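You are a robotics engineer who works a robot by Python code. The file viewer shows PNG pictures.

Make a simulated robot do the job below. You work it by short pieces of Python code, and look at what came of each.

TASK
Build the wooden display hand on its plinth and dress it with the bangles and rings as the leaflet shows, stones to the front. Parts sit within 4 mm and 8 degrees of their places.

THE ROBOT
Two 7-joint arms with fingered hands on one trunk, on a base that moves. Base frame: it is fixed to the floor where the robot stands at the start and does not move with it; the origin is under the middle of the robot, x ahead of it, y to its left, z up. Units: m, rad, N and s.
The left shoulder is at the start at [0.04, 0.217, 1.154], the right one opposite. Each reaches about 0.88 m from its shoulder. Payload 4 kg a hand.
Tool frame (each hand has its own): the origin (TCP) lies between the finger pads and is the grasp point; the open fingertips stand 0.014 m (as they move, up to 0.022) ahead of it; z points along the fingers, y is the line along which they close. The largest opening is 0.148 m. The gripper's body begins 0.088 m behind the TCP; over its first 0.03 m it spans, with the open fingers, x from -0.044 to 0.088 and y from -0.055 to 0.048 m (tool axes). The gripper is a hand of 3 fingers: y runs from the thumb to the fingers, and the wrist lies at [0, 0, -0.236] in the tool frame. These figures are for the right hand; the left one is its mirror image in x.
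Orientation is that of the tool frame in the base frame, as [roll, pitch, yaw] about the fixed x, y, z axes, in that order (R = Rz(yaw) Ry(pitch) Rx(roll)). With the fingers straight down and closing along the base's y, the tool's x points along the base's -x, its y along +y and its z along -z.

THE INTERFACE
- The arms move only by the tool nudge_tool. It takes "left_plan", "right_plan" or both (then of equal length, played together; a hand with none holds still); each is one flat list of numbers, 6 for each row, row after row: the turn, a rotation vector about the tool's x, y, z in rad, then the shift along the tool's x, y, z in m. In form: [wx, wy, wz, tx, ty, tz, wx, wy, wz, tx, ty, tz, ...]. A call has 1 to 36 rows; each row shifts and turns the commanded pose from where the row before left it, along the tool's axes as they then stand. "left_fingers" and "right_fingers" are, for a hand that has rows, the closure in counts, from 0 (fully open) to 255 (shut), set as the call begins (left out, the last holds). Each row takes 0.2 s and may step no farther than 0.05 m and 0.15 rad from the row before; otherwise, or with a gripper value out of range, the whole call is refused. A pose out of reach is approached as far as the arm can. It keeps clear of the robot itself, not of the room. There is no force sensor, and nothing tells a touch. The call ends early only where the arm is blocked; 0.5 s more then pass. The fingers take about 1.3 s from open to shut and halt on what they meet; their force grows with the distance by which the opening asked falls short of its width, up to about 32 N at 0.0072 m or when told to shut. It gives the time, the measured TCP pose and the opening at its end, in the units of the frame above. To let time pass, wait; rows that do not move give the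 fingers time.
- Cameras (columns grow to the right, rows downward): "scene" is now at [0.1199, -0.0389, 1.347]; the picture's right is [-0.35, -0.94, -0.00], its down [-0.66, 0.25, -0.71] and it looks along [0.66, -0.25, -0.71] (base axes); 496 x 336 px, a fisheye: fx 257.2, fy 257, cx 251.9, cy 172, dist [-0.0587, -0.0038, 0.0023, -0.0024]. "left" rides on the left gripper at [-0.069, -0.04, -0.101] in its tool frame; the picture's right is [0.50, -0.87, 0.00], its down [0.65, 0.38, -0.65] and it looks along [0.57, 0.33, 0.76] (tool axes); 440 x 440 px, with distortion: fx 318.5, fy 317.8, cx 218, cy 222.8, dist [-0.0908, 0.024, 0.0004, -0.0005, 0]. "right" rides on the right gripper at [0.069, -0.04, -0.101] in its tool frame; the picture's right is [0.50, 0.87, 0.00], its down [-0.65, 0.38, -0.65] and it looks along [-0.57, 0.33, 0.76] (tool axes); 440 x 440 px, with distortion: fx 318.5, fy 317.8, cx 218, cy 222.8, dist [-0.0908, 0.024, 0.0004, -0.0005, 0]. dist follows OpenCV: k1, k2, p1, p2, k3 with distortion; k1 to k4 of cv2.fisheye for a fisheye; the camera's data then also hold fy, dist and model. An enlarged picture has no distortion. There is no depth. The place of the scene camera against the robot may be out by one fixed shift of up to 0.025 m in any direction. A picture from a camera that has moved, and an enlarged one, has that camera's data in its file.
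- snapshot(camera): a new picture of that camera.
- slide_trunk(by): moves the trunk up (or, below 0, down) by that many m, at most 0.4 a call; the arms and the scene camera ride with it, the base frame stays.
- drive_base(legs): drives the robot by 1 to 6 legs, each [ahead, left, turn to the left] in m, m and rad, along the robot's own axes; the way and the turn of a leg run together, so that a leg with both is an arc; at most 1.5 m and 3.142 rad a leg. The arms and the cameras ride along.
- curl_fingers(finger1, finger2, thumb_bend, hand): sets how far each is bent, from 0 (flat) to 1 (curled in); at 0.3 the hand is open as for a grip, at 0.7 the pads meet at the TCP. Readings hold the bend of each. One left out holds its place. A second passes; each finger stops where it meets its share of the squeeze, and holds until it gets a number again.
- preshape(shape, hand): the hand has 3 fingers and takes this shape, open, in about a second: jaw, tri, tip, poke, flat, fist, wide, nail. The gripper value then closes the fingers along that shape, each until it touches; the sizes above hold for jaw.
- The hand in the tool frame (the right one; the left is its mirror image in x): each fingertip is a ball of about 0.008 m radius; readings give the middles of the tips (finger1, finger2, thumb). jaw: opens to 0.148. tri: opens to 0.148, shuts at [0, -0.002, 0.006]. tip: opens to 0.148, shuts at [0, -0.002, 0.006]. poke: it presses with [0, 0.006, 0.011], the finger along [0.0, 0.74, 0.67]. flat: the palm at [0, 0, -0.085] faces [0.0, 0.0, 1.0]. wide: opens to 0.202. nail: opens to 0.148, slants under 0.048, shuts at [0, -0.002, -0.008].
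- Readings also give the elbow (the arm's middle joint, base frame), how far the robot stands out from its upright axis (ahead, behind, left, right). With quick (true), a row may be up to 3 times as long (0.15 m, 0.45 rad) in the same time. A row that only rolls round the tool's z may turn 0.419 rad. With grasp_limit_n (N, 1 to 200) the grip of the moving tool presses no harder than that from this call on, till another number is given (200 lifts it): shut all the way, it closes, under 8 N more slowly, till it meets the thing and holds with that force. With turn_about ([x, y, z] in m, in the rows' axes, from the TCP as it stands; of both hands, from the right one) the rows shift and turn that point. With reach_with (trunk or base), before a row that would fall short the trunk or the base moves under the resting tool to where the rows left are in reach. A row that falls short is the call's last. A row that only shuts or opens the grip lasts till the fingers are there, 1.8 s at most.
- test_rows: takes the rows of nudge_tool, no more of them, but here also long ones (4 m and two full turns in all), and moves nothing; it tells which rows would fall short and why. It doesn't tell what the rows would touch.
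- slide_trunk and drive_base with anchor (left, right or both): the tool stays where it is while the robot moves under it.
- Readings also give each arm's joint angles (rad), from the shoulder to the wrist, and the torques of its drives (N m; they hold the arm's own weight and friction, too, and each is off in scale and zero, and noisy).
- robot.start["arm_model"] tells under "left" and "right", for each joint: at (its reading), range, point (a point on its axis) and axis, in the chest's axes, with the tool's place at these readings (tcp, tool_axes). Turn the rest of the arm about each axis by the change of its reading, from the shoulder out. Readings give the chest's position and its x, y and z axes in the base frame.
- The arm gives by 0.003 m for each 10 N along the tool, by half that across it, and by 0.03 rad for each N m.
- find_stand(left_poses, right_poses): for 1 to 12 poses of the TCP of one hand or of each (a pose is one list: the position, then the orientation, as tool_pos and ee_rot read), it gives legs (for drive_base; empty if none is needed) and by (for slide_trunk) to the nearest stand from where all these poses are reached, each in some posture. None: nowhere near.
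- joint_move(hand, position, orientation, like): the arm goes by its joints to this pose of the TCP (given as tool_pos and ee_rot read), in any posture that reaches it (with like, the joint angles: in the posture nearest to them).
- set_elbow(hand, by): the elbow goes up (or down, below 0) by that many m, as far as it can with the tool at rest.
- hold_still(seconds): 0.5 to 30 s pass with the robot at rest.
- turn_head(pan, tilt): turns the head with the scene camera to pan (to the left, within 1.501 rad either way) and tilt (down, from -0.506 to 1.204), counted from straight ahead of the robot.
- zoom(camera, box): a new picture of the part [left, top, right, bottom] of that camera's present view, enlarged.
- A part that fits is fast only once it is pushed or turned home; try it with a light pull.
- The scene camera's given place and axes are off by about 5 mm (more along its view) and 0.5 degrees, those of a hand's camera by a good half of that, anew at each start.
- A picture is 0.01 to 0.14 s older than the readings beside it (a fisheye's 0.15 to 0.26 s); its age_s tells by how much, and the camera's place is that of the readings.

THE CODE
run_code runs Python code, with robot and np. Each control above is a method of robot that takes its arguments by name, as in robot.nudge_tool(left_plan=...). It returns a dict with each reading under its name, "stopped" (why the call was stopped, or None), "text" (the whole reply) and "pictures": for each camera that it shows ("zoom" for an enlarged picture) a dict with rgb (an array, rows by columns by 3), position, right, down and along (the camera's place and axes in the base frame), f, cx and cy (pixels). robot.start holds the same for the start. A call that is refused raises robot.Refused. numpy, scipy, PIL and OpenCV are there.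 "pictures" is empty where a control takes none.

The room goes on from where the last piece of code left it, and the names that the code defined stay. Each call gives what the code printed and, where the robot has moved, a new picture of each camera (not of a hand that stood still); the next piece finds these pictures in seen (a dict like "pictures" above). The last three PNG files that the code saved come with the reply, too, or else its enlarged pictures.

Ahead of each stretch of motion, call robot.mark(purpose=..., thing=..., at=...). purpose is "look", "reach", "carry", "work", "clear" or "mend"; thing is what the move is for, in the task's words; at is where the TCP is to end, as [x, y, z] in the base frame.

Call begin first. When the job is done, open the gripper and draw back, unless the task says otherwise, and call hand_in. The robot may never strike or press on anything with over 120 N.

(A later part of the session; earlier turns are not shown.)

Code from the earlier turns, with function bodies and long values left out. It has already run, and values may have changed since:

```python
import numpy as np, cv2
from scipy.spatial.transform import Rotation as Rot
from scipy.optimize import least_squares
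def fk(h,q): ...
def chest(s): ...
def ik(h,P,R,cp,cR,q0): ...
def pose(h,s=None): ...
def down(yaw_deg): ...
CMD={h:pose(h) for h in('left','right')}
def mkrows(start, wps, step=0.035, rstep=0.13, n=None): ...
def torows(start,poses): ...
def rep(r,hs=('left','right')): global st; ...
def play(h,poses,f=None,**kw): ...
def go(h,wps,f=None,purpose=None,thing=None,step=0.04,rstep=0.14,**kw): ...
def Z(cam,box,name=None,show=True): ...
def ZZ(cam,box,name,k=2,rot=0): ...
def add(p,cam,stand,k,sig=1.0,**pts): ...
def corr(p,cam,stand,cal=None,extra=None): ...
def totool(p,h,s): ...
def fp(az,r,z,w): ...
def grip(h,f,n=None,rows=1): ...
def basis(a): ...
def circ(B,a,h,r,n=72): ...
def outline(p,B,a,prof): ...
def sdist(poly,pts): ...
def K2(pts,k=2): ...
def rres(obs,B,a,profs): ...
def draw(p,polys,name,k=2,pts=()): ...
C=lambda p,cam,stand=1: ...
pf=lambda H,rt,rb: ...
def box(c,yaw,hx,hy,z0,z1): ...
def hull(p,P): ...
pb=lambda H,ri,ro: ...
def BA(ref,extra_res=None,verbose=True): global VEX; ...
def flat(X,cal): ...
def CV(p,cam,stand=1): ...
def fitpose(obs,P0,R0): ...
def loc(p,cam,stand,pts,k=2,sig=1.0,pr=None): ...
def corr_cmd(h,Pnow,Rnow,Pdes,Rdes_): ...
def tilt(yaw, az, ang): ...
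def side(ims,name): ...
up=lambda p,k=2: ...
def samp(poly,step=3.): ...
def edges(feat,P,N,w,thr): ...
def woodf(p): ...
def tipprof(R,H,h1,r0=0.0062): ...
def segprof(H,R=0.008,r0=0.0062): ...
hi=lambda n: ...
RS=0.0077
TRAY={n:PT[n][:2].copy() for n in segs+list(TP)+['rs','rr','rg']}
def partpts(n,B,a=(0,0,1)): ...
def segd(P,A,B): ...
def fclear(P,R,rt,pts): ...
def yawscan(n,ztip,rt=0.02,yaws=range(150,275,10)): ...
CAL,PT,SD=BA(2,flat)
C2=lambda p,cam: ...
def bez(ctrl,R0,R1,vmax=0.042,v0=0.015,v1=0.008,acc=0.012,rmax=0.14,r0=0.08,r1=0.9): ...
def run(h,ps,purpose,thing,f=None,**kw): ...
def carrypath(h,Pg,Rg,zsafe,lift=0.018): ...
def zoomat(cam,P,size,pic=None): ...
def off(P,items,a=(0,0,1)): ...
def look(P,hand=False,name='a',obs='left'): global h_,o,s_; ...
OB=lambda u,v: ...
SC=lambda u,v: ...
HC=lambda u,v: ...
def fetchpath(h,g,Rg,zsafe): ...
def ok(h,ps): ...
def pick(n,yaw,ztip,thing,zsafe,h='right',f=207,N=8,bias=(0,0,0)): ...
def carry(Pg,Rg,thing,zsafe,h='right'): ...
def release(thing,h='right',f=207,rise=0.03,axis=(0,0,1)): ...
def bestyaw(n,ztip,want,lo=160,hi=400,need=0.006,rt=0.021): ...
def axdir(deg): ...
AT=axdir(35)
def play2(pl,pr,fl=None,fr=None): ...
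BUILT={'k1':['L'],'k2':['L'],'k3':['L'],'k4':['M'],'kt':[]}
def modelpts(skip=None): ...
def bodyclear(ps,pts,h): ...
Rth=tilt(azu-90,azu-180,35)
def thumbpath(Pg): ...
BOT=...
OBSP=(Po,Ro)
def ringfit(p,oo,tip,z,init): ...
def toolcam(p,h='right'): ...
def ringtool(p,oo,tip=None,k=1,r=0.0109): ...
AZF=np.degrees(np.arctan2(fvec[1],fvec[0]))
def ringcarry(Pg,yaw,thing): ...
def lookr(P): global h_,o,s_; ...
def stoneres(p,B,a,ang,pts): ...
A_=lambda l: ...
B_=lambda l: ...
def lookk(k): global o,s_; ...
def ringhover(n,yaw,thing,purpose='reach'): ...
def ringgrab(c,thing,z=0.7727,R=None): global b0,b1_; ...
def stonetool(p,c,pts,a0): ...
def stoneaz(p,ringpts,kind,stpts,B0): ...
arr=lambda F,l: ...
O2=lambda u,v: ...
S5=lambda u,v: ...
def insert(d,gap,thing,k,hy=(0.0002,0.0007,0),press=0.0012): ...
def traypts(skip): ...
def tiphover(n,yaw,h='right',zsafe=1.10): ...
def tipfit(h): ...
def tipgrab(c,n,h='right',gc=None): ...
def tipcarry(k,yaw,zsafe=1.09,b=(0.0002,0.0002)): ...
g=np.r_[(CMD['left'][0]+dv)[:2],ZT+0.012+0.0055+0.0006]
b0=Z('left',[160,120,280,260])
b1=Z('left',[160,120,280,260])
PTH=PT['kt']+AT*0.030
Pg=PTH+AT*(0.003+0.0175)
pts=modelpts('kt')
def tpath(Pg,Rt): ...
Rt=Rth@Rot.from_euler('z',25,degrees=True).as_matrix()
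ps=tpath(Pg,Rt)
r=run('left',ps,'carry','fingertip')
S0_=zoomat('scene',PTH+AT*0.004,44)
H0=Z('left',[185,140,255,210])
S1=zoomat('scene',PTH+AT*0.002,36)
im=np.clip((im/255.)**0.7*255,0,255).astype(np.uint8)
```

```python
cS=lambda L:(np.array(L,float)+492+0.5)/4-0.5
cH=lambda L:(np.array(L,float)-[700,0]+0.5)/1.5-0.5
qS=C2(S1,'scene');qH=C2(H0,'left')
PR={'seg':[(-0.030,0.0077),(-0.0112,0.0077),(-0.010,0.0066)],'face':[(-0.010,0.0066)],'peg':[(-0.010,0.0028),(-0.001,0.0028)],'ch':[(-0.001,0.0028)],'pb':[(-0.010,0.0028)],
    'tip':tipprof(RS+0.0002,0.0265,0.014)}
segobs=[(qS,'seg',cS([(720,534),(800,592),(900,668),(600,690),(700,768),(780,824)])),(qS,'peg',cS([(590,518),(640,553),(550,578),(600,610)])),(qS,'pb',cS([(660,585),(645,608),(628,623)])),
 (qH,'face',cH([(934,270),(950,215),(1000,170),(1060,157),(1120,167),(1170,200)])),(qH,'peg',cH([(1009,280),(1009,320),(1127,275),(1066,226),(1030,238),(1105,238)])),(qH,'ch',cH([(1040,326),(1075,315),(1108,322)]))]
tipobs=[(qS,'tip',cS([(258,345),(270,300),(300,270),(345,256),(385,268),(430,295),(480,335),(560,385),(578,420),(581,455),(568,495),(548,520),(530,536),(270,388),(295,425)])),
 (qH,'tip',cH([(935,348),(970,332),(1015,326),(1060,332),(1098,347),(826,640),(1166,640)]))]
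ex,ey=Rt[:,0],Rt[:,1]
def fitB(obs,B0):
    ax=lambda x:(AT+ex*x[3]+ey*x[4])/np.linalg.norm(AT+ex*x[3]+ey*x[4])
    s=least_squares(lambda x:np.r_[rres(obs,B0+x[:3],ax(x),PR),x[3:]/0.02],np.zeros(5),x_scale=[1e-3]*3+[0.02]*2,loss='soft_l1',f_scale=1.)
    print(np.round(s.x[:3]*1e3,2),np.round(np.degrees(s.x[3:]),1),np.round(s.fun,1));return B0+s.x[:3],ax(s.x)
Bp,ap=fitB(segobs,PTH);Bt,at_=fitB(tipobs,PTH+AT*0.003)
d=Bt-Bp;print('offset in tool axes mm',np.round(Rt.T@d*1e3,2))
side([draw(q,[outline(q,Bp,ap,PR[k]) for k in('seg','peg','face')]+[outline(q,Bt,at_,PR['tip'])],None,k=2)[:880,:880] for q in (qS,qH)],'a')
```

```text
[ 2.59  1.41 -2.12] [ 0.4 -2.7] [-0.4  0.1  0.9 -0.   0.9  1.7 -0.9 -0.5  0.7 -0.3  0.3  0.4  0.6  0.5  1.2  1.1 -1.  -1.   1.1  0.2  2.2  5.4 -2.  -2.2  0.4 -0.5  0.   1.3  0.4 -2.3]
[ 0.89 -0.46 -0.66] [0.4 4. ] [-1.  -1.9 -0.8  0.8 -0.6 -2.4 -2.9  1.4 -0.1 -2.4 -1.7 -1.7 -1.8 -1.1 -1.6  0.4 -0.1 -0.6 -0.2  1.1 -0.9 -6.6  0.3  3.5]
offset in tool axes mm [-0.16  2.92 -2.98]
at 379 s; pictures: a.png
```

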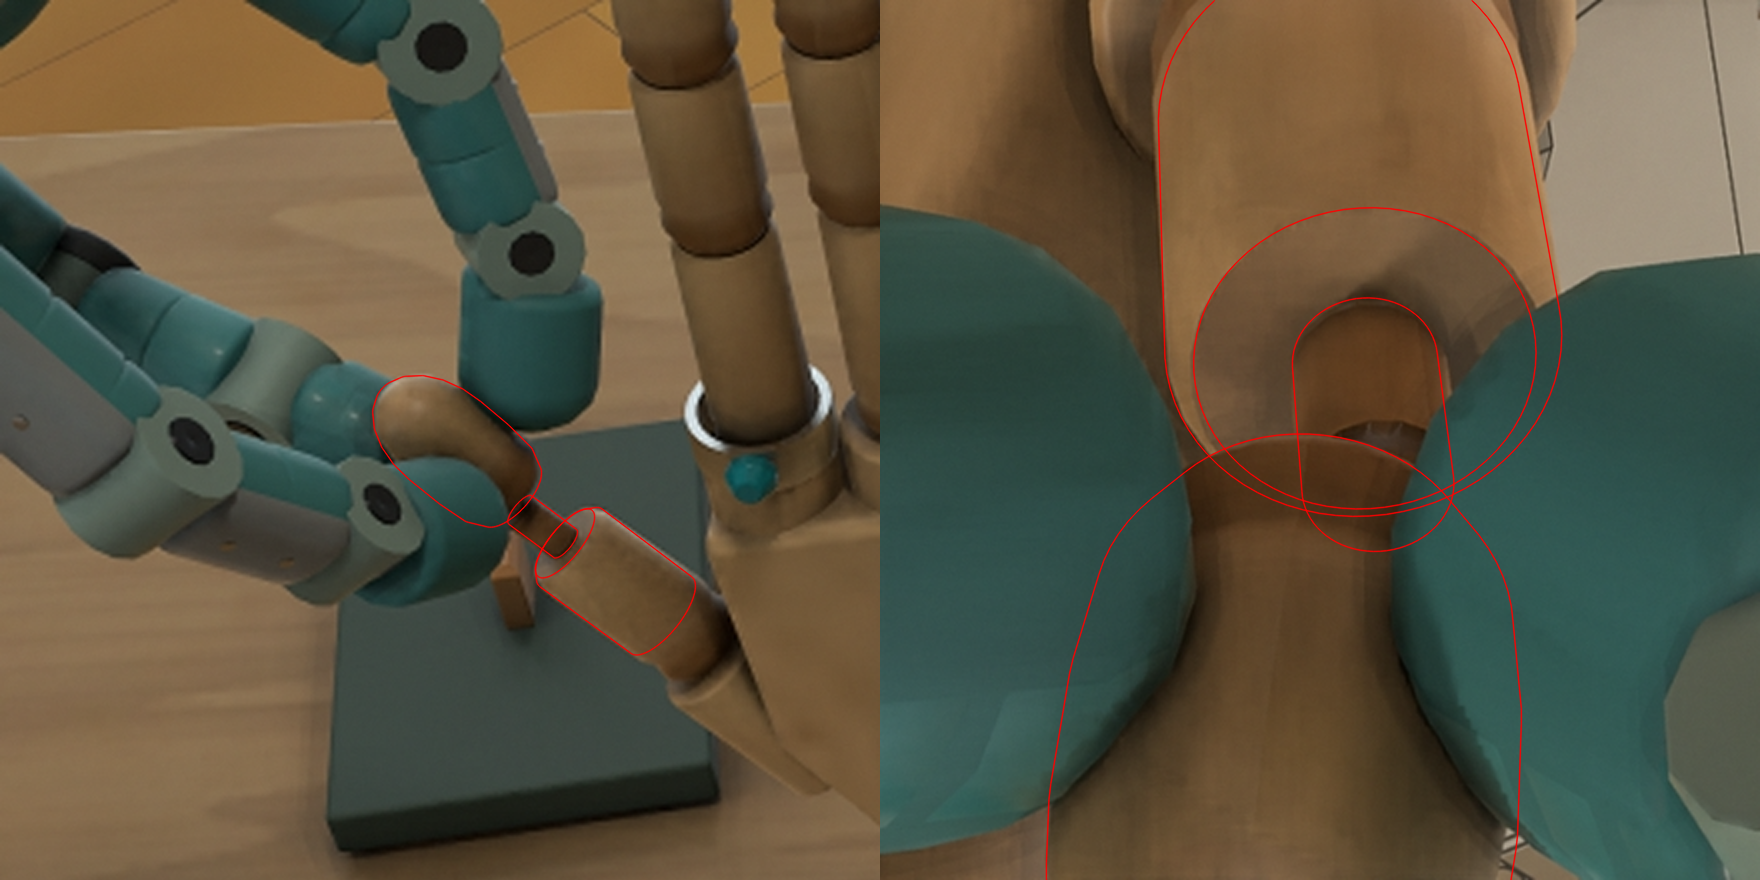

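```python
aT=0.4*ap+0.6*AT;aT/=np.linalg.norm(aT)
rv=np.cross(at_,aT);Rq=Rot.from_rotvec(rv*0.9).as_matrix();print(np.degrees(np.linalg.norm(rv)))
P,R=CMD['left'];Pn=(Bp+aT*0.0018)+Rq@(P-Bt);Rn=Rq@R;print(np.round(Rt.T@(Pn-P)*1e3,2))
r=go('left',[(Pn,Rn,0.003)],purpose='carry',thing='fingertip',rstep=0.05)
S1=zoomat('scene',PTH+AT*0.002,36);H0=Z('left',[185,140,255,210])
im=cv2.resize(S1['rgb'],None,fx=4,fy=4,interpolation=cv2.INTER_CUBIC)[492:1492,492:1492];im=np.clip((im/255.)**0.7*255,0,255).astype(np.uint8)
side([im,cv2.resize(H0['rgb'],None,fx=1.5,fy=1.5,interpolation=cv2.INTER_CUBIC)],'a')
```

```text
5.092261960569661
[ 0.11 -4.41  1.2 ]
left t 380.8 pos [ 0.6902 -0.0974  0.9776] err mm [ 2.  -1.  -0.3] rot err [-0.004 -0.003  0.004] w 0.0111 q [1.349, 0.527, -1.147, 1.351, -1.787, 1.768, 1.166]
at 381 s; pictures: scene, left, a.png
```

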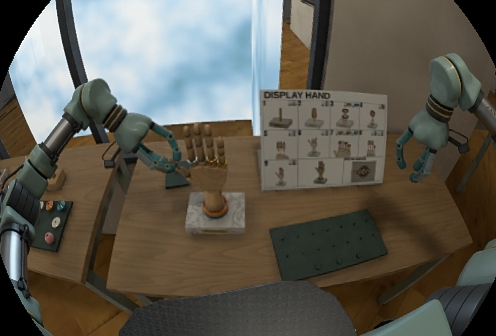

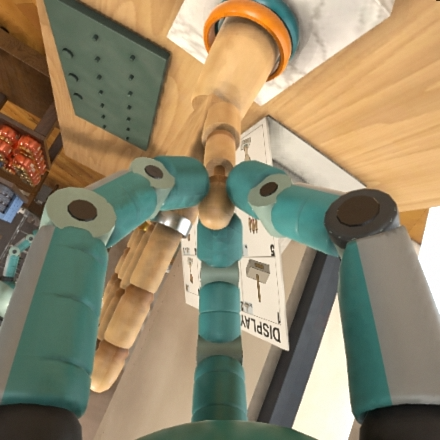

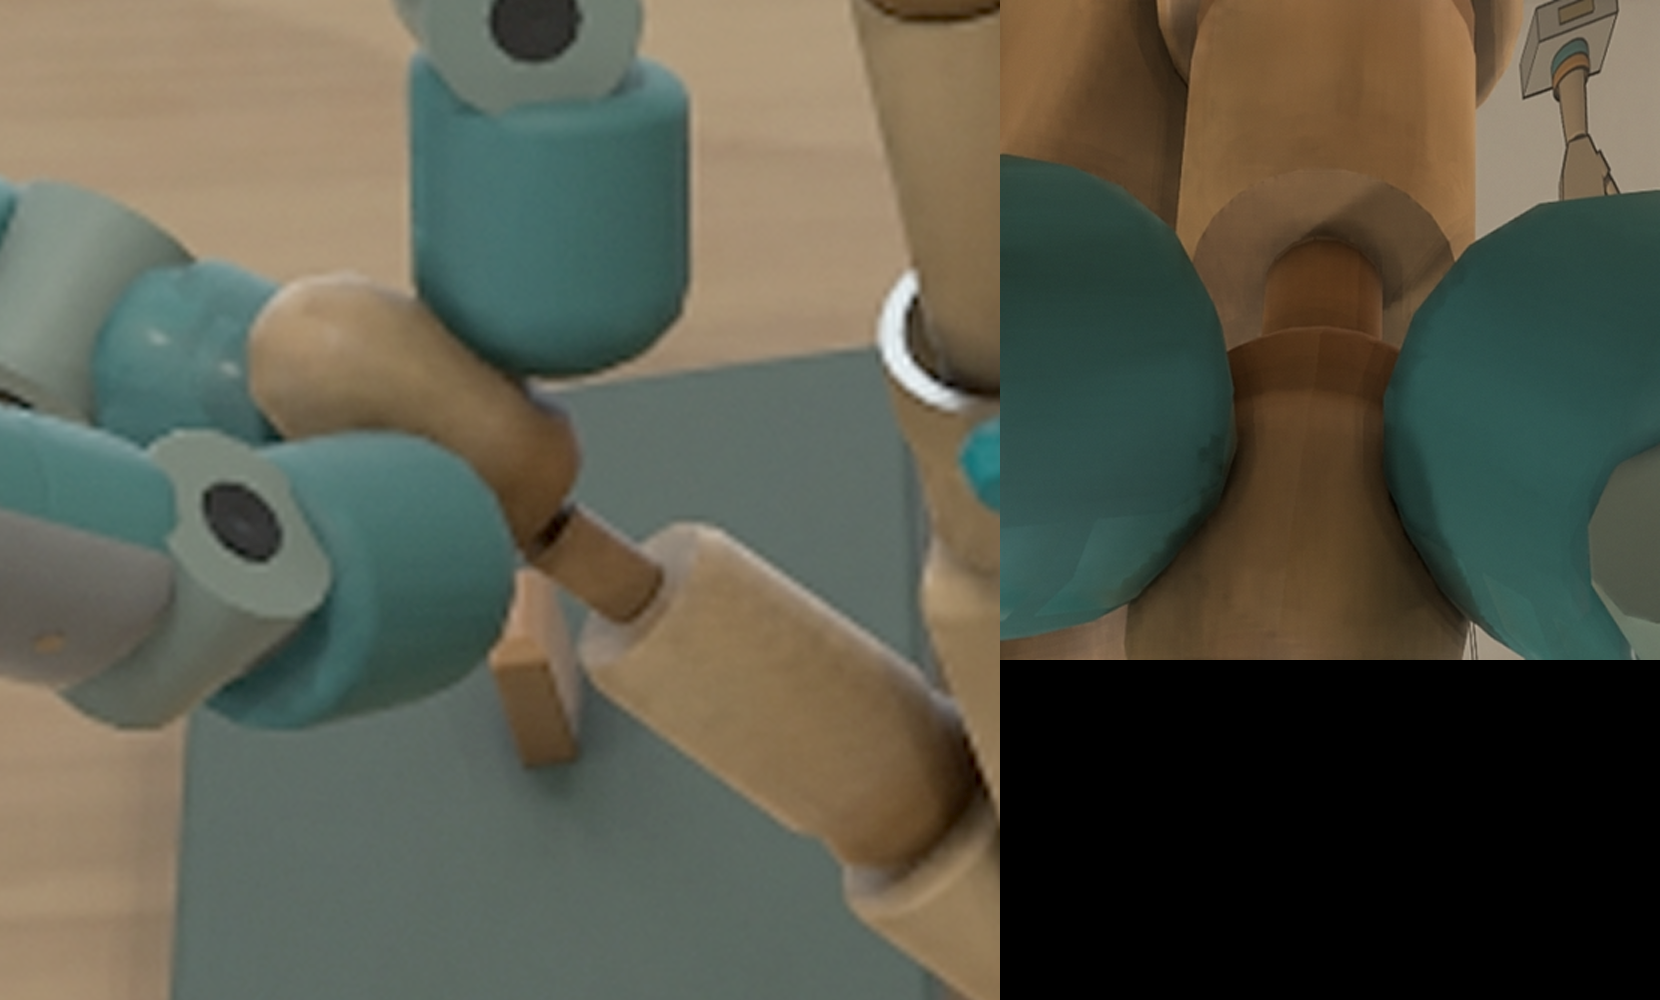

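```python
cH=lambda L:(np.array(L,float)-[1000,0]+0.5)/1.5-0.5
qS=C2(S1,'scene');qH=C2(H0,'left')
segobs=[(qS,'seg',cS([(720,534),(800,592),(900,668),(600,690),(700,768),(780,824)])),(qS,'peg',cS([(590,518),(640,553),(550,578),(600,610)])),(qS,'pb',cS([(660,585),(645,608),(628,623)])),
 (qH,'face',cH([(1196,250),(1222,205),(1270,176),(1330,168),(1390,181),(1430,213),(1453,258)])),(qH,'peg',cH([(1263,290),(1263,325),(1383,290),(1383,325),(1323,236),(1285,250),(1362,250)]))]
tipobs=[(qS,'tip',cS([(248,365),(260,318),(292,285),(340,272),(385,286),(430,308),(480,350),(555,395),(576,430),(580,460),(566,497),(548,525),(525,550),(260,405),(285,436)])),
 (qH,'tip',cH([(1235,348),(1270,332),(1315,326),(1360,332),(1398,347),(1126,640),(1466,640)]))]
Bp,ap=fitB(segobs,PTH);Bt,at_=fitB(tipobs,PTH+AT*0.003)
d=Bt-Bp;print('offset in tool axes mm',np.round(CMD['left'][1].T@d*1e3,2))
side([draw(q,[outline(q,Bp,ap,PR[k]) for k in('seg','peg','face')]+[outline(q,Bt,at_,PR['tip'])],None,k=2)[:880,:880] for q in (qS,qH)],'a')
```

```text
[ 1.86  1.33 -2.04] [-0.6 -1.4] [ 0.3  0.6  1.1 -0.8  0.5  1.2  0.   0.4 -0.3 -1.1 -0.4 -0.6 -0.5  2.4  1.9  0.5 -0.2  1.7  1.2  0.7  4.1  1.2  2.1  3.7 -1.6 -1.  -1.8 -0.6 -1.2]
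[ 2.61  0.01 -2.79] [-0.7 -0.3] [-1.  -3.1 -1.8 -0.4 -1.4 -1.6 -3.   0.4 -0.4 -1.6 -1.4 -0.8 -0.3 -0.4 -1.2  0.4 -0.3 -0.9 -0.5  0.8 -2.7 -4.8 -0.6 -0.3]
offset in tool axes mm [ 1.1   0.23 -1.69]
at 381 s; pictures: a.png
```

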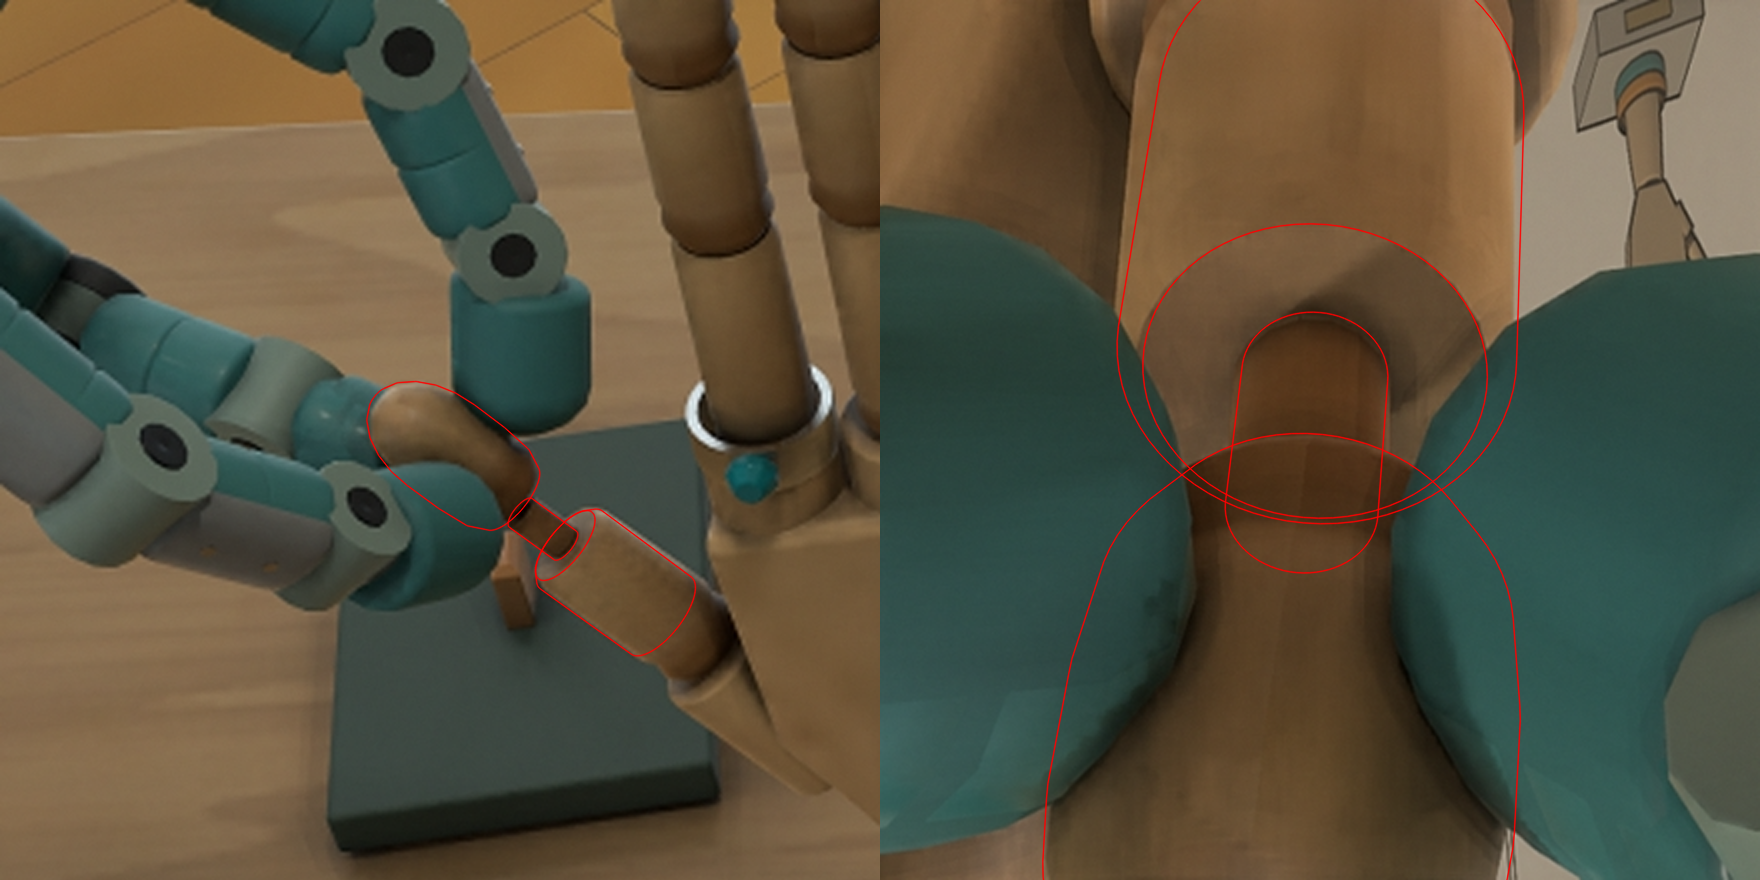

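```python
aT=0.5*ap+0.5*AT;aT/=np.linalg.norm(aT);gap=d@aT;lat=d-aT*gap;P1=CMD['left'][0]-lat*0.9;print(gap,lat)
r=go('left',[(P1-aT*0.0007,None,0.002),(P1-aT*(gap+0.004),None,0.0025),(P1-aT*(gap+0.011),None,0.0037)],purpose='carry',thing='fingertip');print(r['left_fingertips'])
S1=zoomat('scene',PTH+AT*0.002,36);H0=Z('left',[185,140,255,210])
im=cv2.resize(S1['rgb'],None,fx=4,fy=4,interpolation=cv2.INTER_CUBIC)[492:1492,492:1492];im=np.clip((im/255.)**0.7*255,0,255).astype(np.uint8)
side([im,cv2.resize(H0['rgb'],None,fx=1.5,fy=1.5,interpolation=cv2.INTER_CUBIC)],'a')
```

```text
0.0016991904531097166 [ 0.0009 -0.0006  0.0003]
left t 382.3 pos [ 0.6872 -0.103   0.9666] err mm [ 1.   0.2 -0.7] rot err [-0.005 -0.002  0.004] w 0.0111 q [1.326, 0.52, -1.147, 1.363, -1.794, 1.744, 1.182]
[[-0.0121, 0.0069, 0.0056], [0.0127, 0.0066, 0.0064], [0.0006, -0.0122, 0.0061]]
at 382 s; pictures: scene, left, a.png
```

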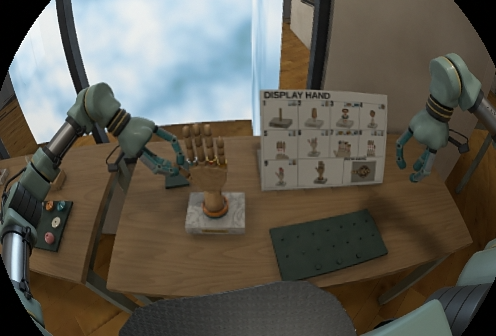

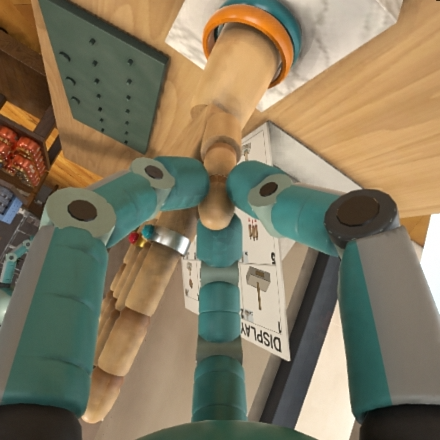

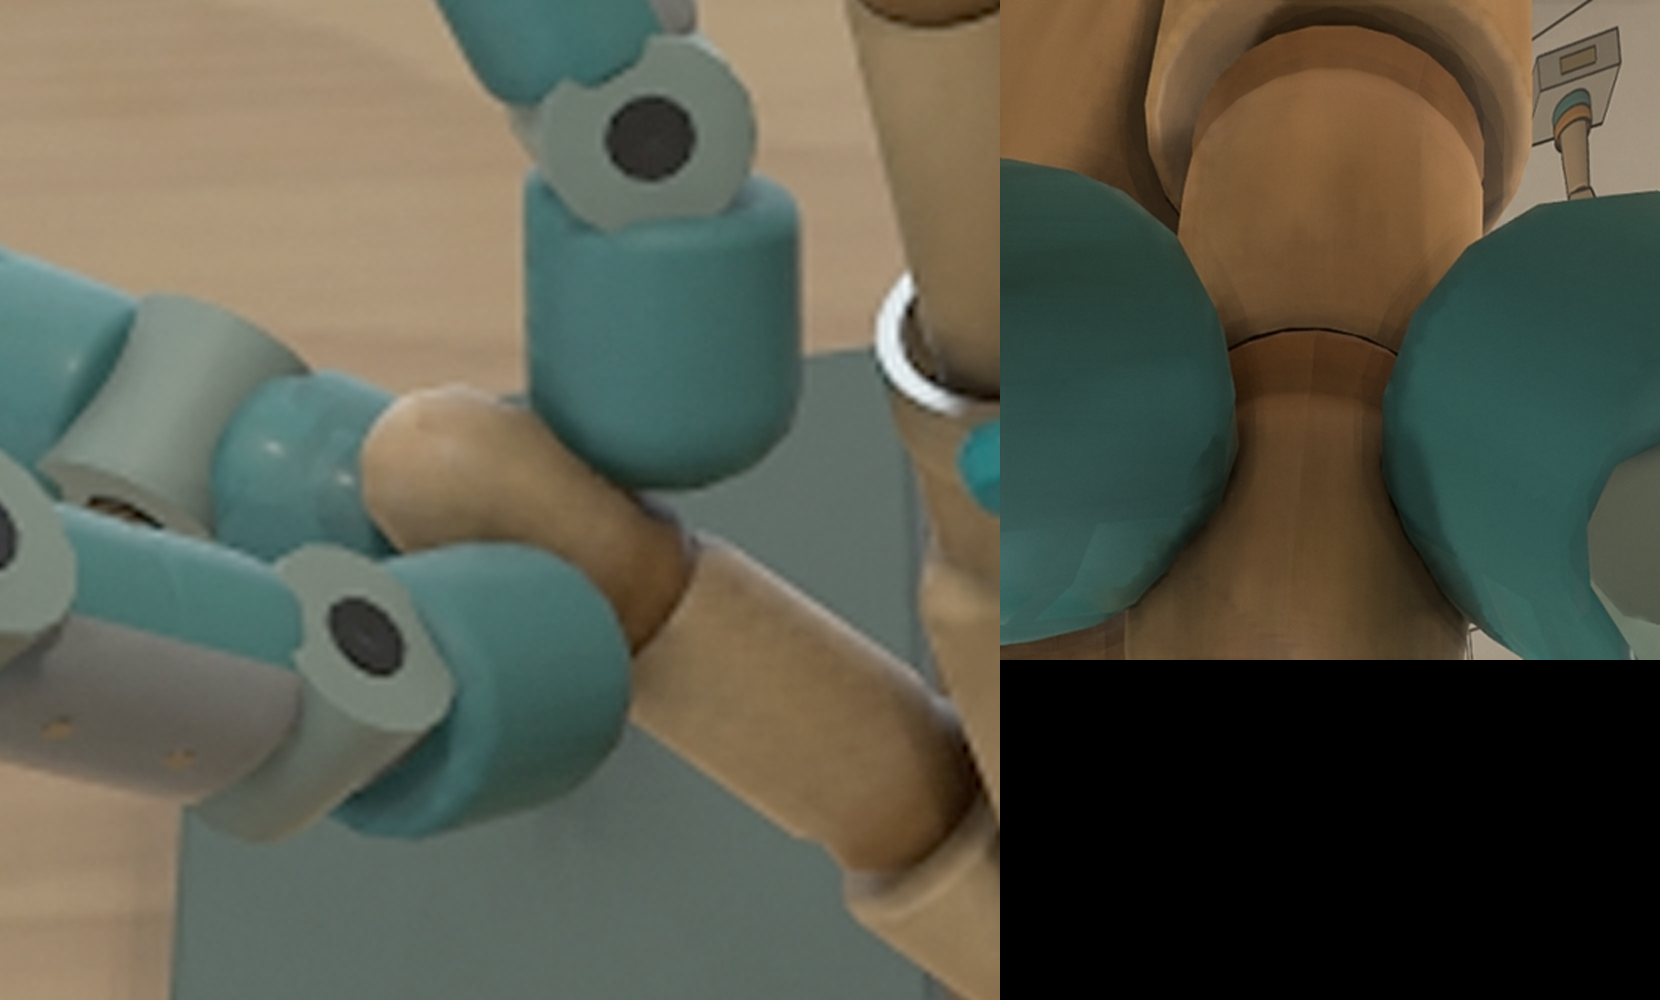

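```python
P,R=CMD['left'];print([round(fclear(P+aT*s,R,0.019,modelpts('kt'))*1e3,1) for s in(0,.01,.02,.035)])
r=release('fingertip',h='left',f=215,rise=0.04,axis=aT);BUILT['kt'].append('T')
S1=zoomat('scene',PTH,50);H0=Z('left',[150,70,290,210]);side([up(S1),up(H0)],'a')
```

```text
[np.float64(11.9), np.float64(19.2), np.float64(27.0), np.float64(35.5)]
left t 383.5 pos [ 0.6869 -0.1031  0.9656] err mm [ 0.7  0.1 -1.7] rot err [-0.004 -0.003  0.006] w 0.0229 q [1.326, 0.52, -1.148, 1.365, -1.794, 1.744, 1.182]
tips [[-0.0173, 0.0085, 0.0064], [0.0169, 0.0105, 0.0065], [0.0004, -0.019, 0.0059]]
left t 384.8 pos [ 0.6901 -0.0801  0.9975] err mm [ 0.2  0.  -2.2] rot err [-0.004 -0.003  0.006] w 0.0229 q [1.393, 0.553, -1.152, 1.337, -1.768, 1.815, 1.131]
at 385 s; pictures: scene, left, a.png
```

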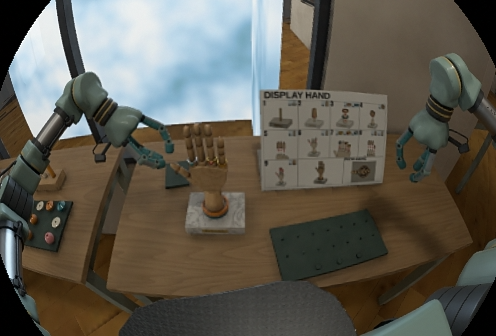

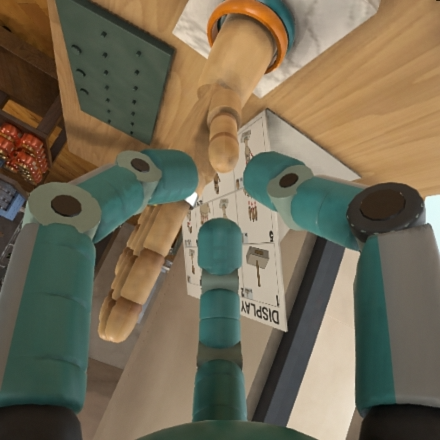

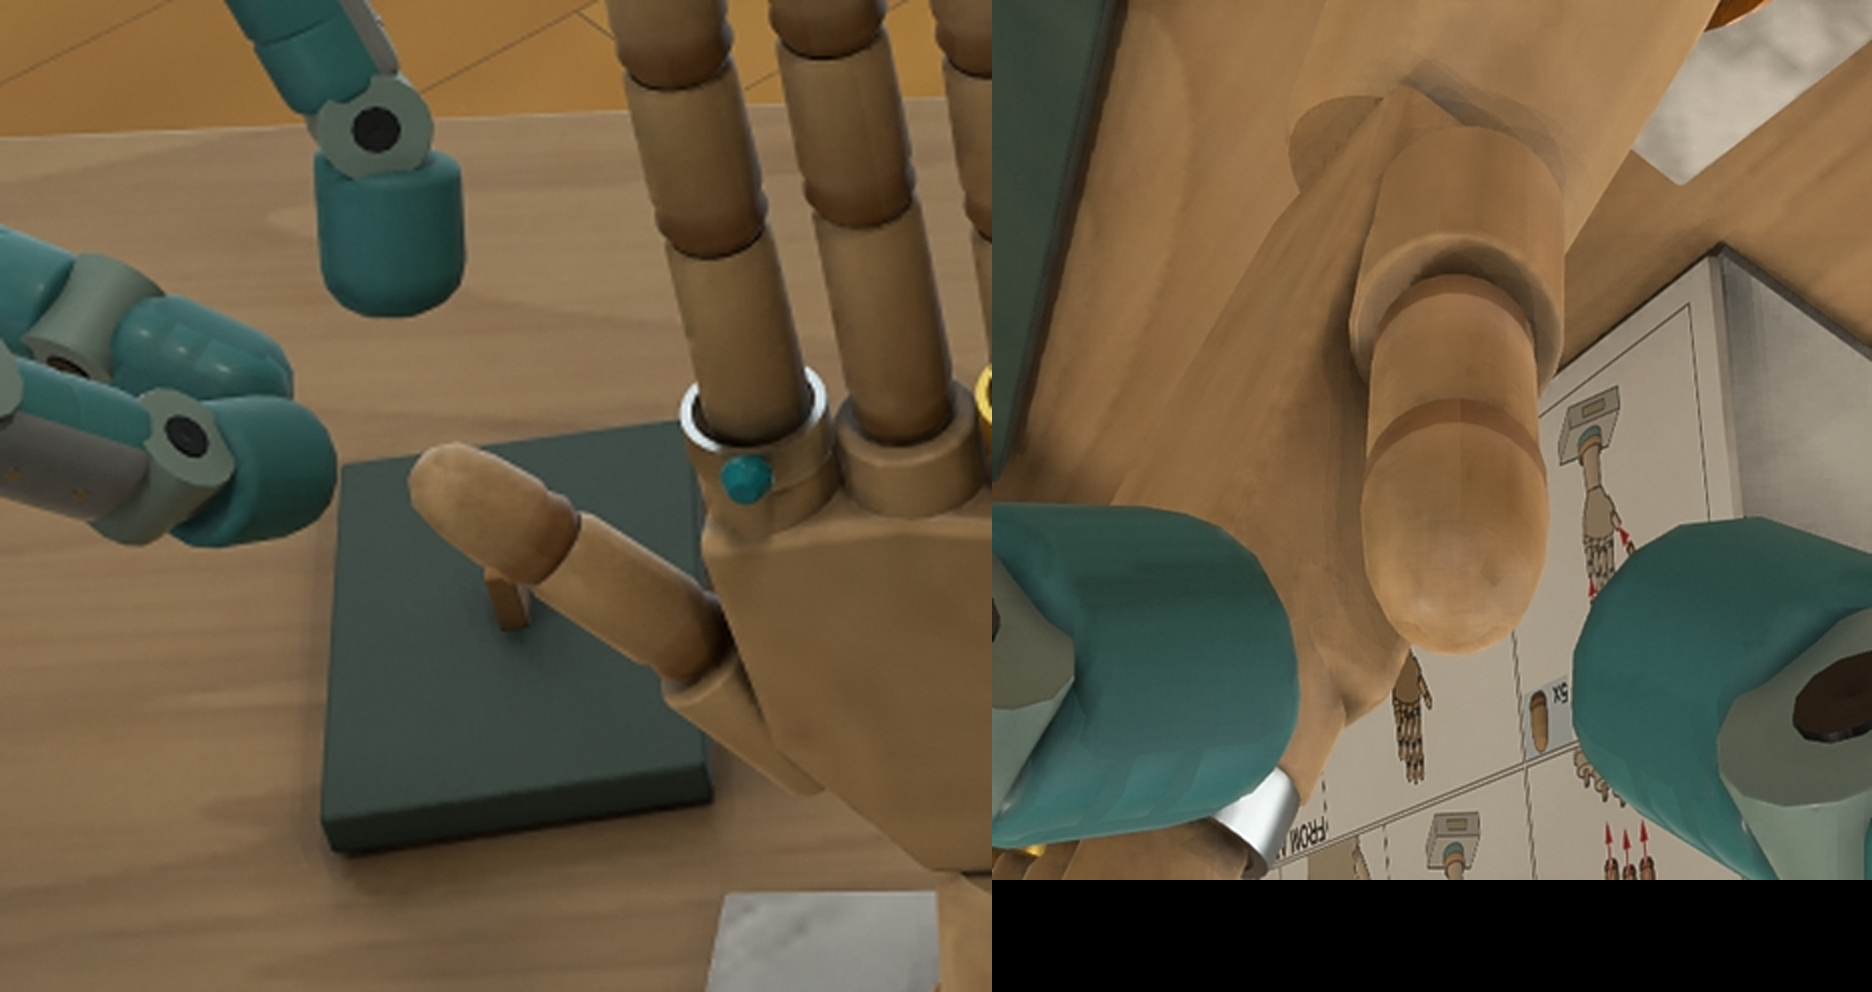

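```python
Pl,Rl=CMD['left'];Pr,Rr=CMD['right']
Pe=np.array([0.515,0.02,1.05]);Re=OBSP[1] if isinstance(OBSP,(tuple,list)) else tilt(-24,-54,40)
pl=bez([Pl,Pl+[-0.01,0.07,0.05],[0.60,0.03,1.06],Pe],Rl,Re,v0=0.02,v1=0.012,r0=0.2)
pts=modelpts();print(len(pl),[round(fclear(P,R,0.05,pts)*1e3) for P,R in pl])
robot.mark(purpose='clear',thing='display hand',at=[float(x) for x in Pe])
r=play2(pl,[(Pr,Rr)],fl=0,fr=0)
ctr=np.array([0.675,-0.175,0.935])
s1=zoomat('scene',ctr+[0,0,0.01],130);l1=zoomat('left',ctr+[0,0,0.02],300)
side([up(s1),up(l1)[::-1,::-1]],'a')
s2=zoomat('scene',np.array([0.675,-0.17,1.01]),66);side([up(s2)],'b')
```

```text
8 [37, 54, 80, 107, 134, 156, 170, 177]
left t 387.7 pos [0.5155 0.0199 1.0495] err mm [ 0.5 -0.1 -0.5] rot err [-0.006  0.001 -0.   ] w 0.1467 q [1.176, 1.218, -0.775, 2.461, -1.916, 1.487, 1.904]
right t 387.7 pos [ 0.5296 -0.6205  1.0216] err mm [-0.4 -0.5  1.6] rot err [0.    0.001 0.   ] w 0.146 q [2.004, 1.414, -1.721, 1.983, -2.208, 2.253, 1.218]
at 388 s; pictures: scene, right, left, a.png, b.png
```

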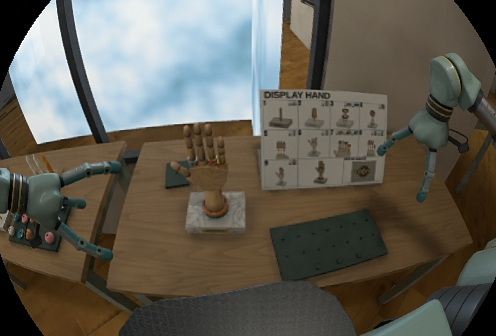

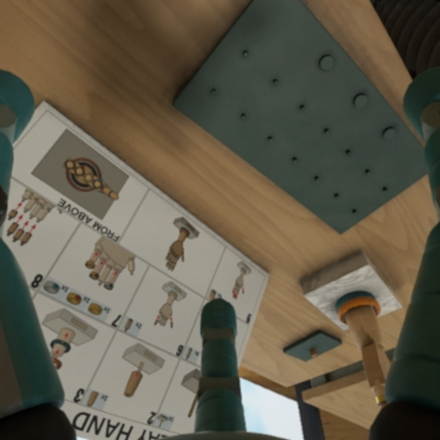

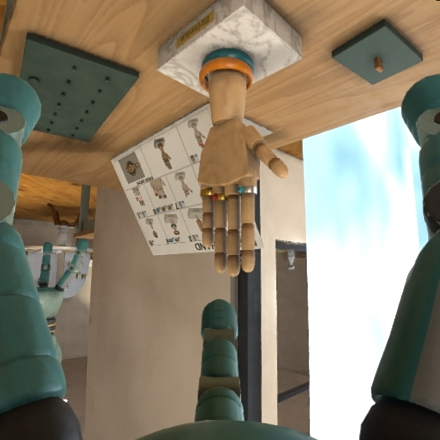

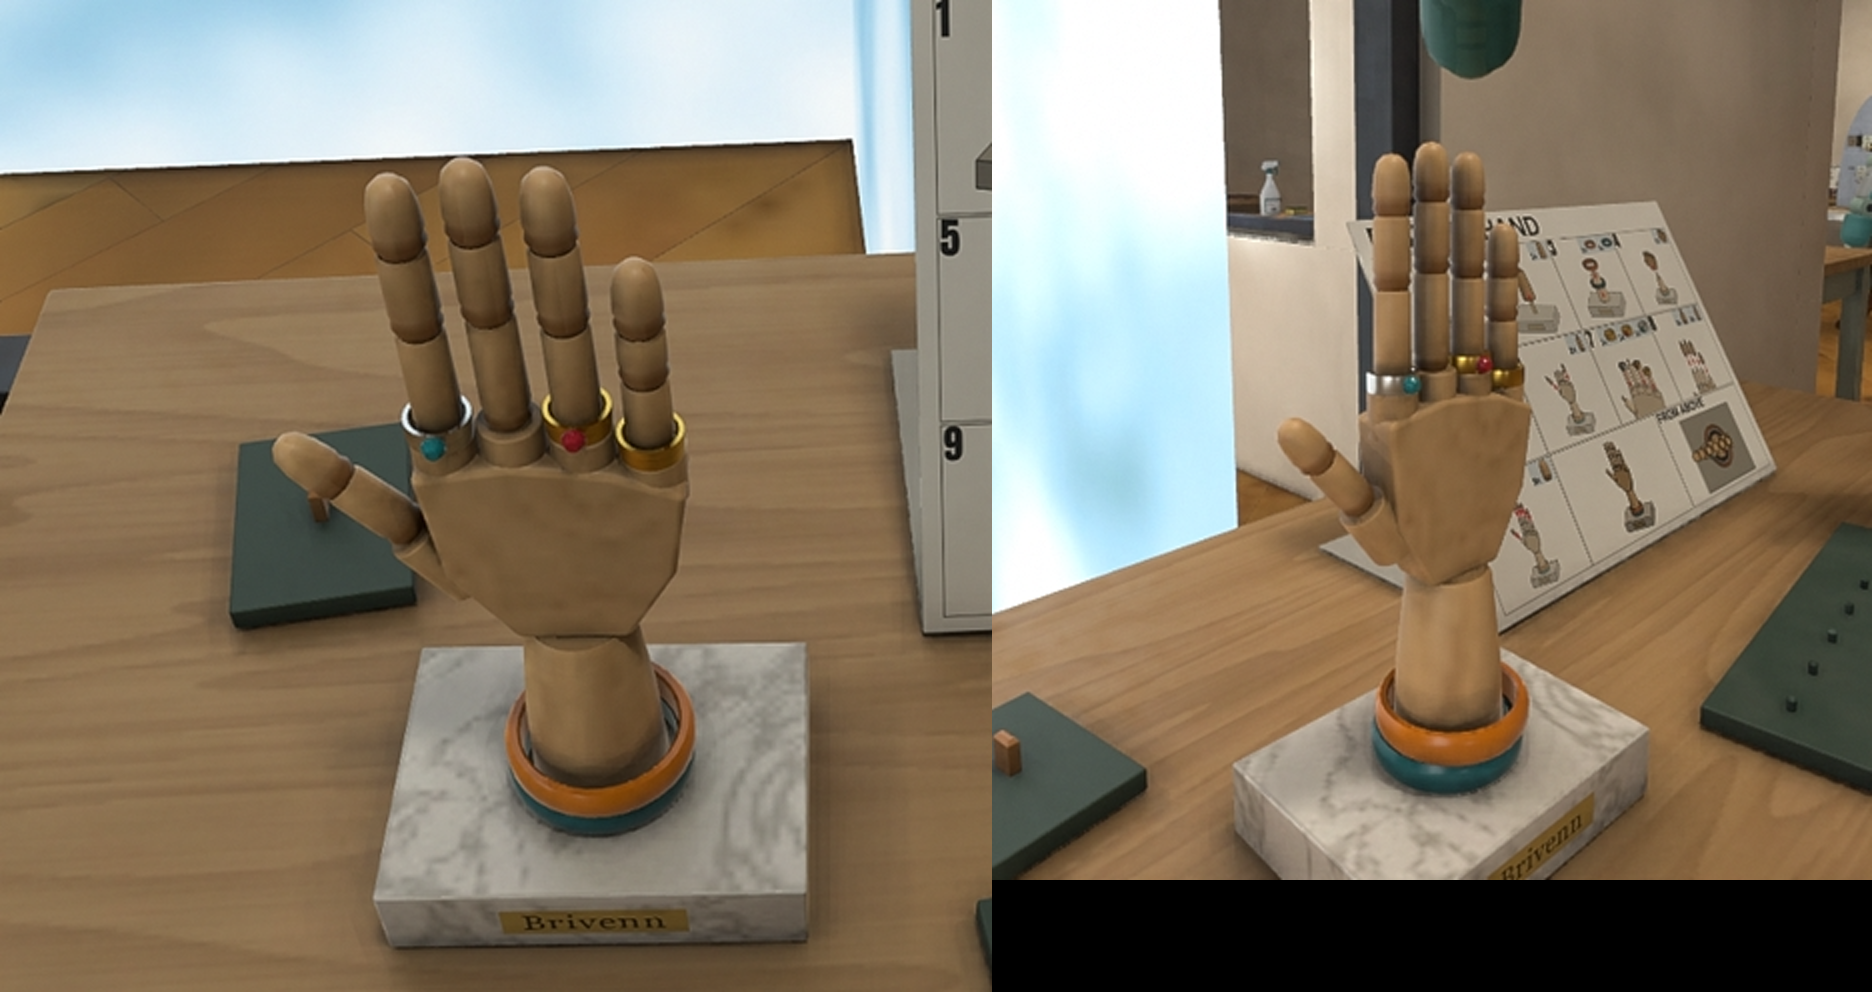

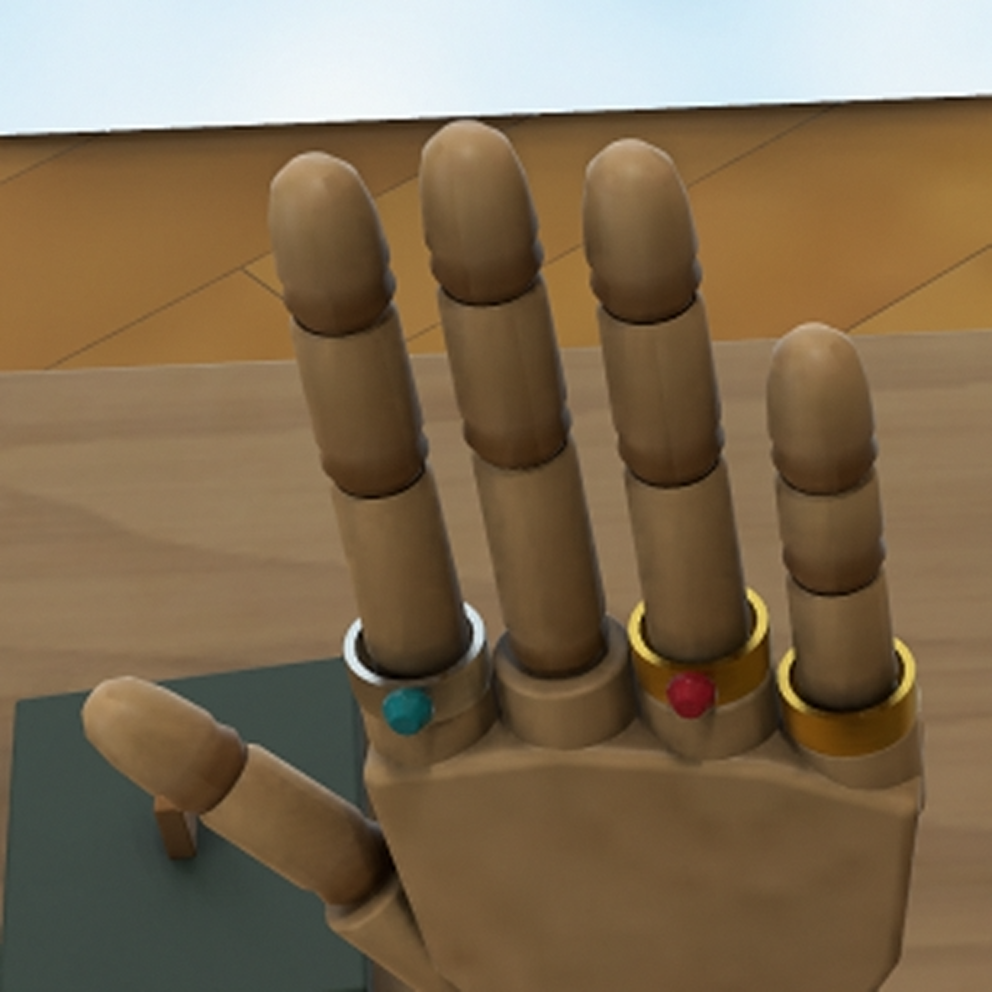

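```python
rc=(PT['k1']+PT['k3'])/2+[0,0,-0.007]
zs=zoomat('scene',rc,44);zl=zoomat('left',rc,74)
side([up(zs),up(zl)],'a')
zf=Z('scene',[290,150,390,192]);side([cv2.resize(zf['rgb'],None,fx=3,fy=3,interpolation=cv2.INTER_CUBIC)],'b');print(zs['rgb'].shape,zl['rgb'].shape,AZF)
```

```text
(496, 496, 3) (440, 440, 3) 170.73133055560763
at 388 s; pictures: a.png, b.png
```

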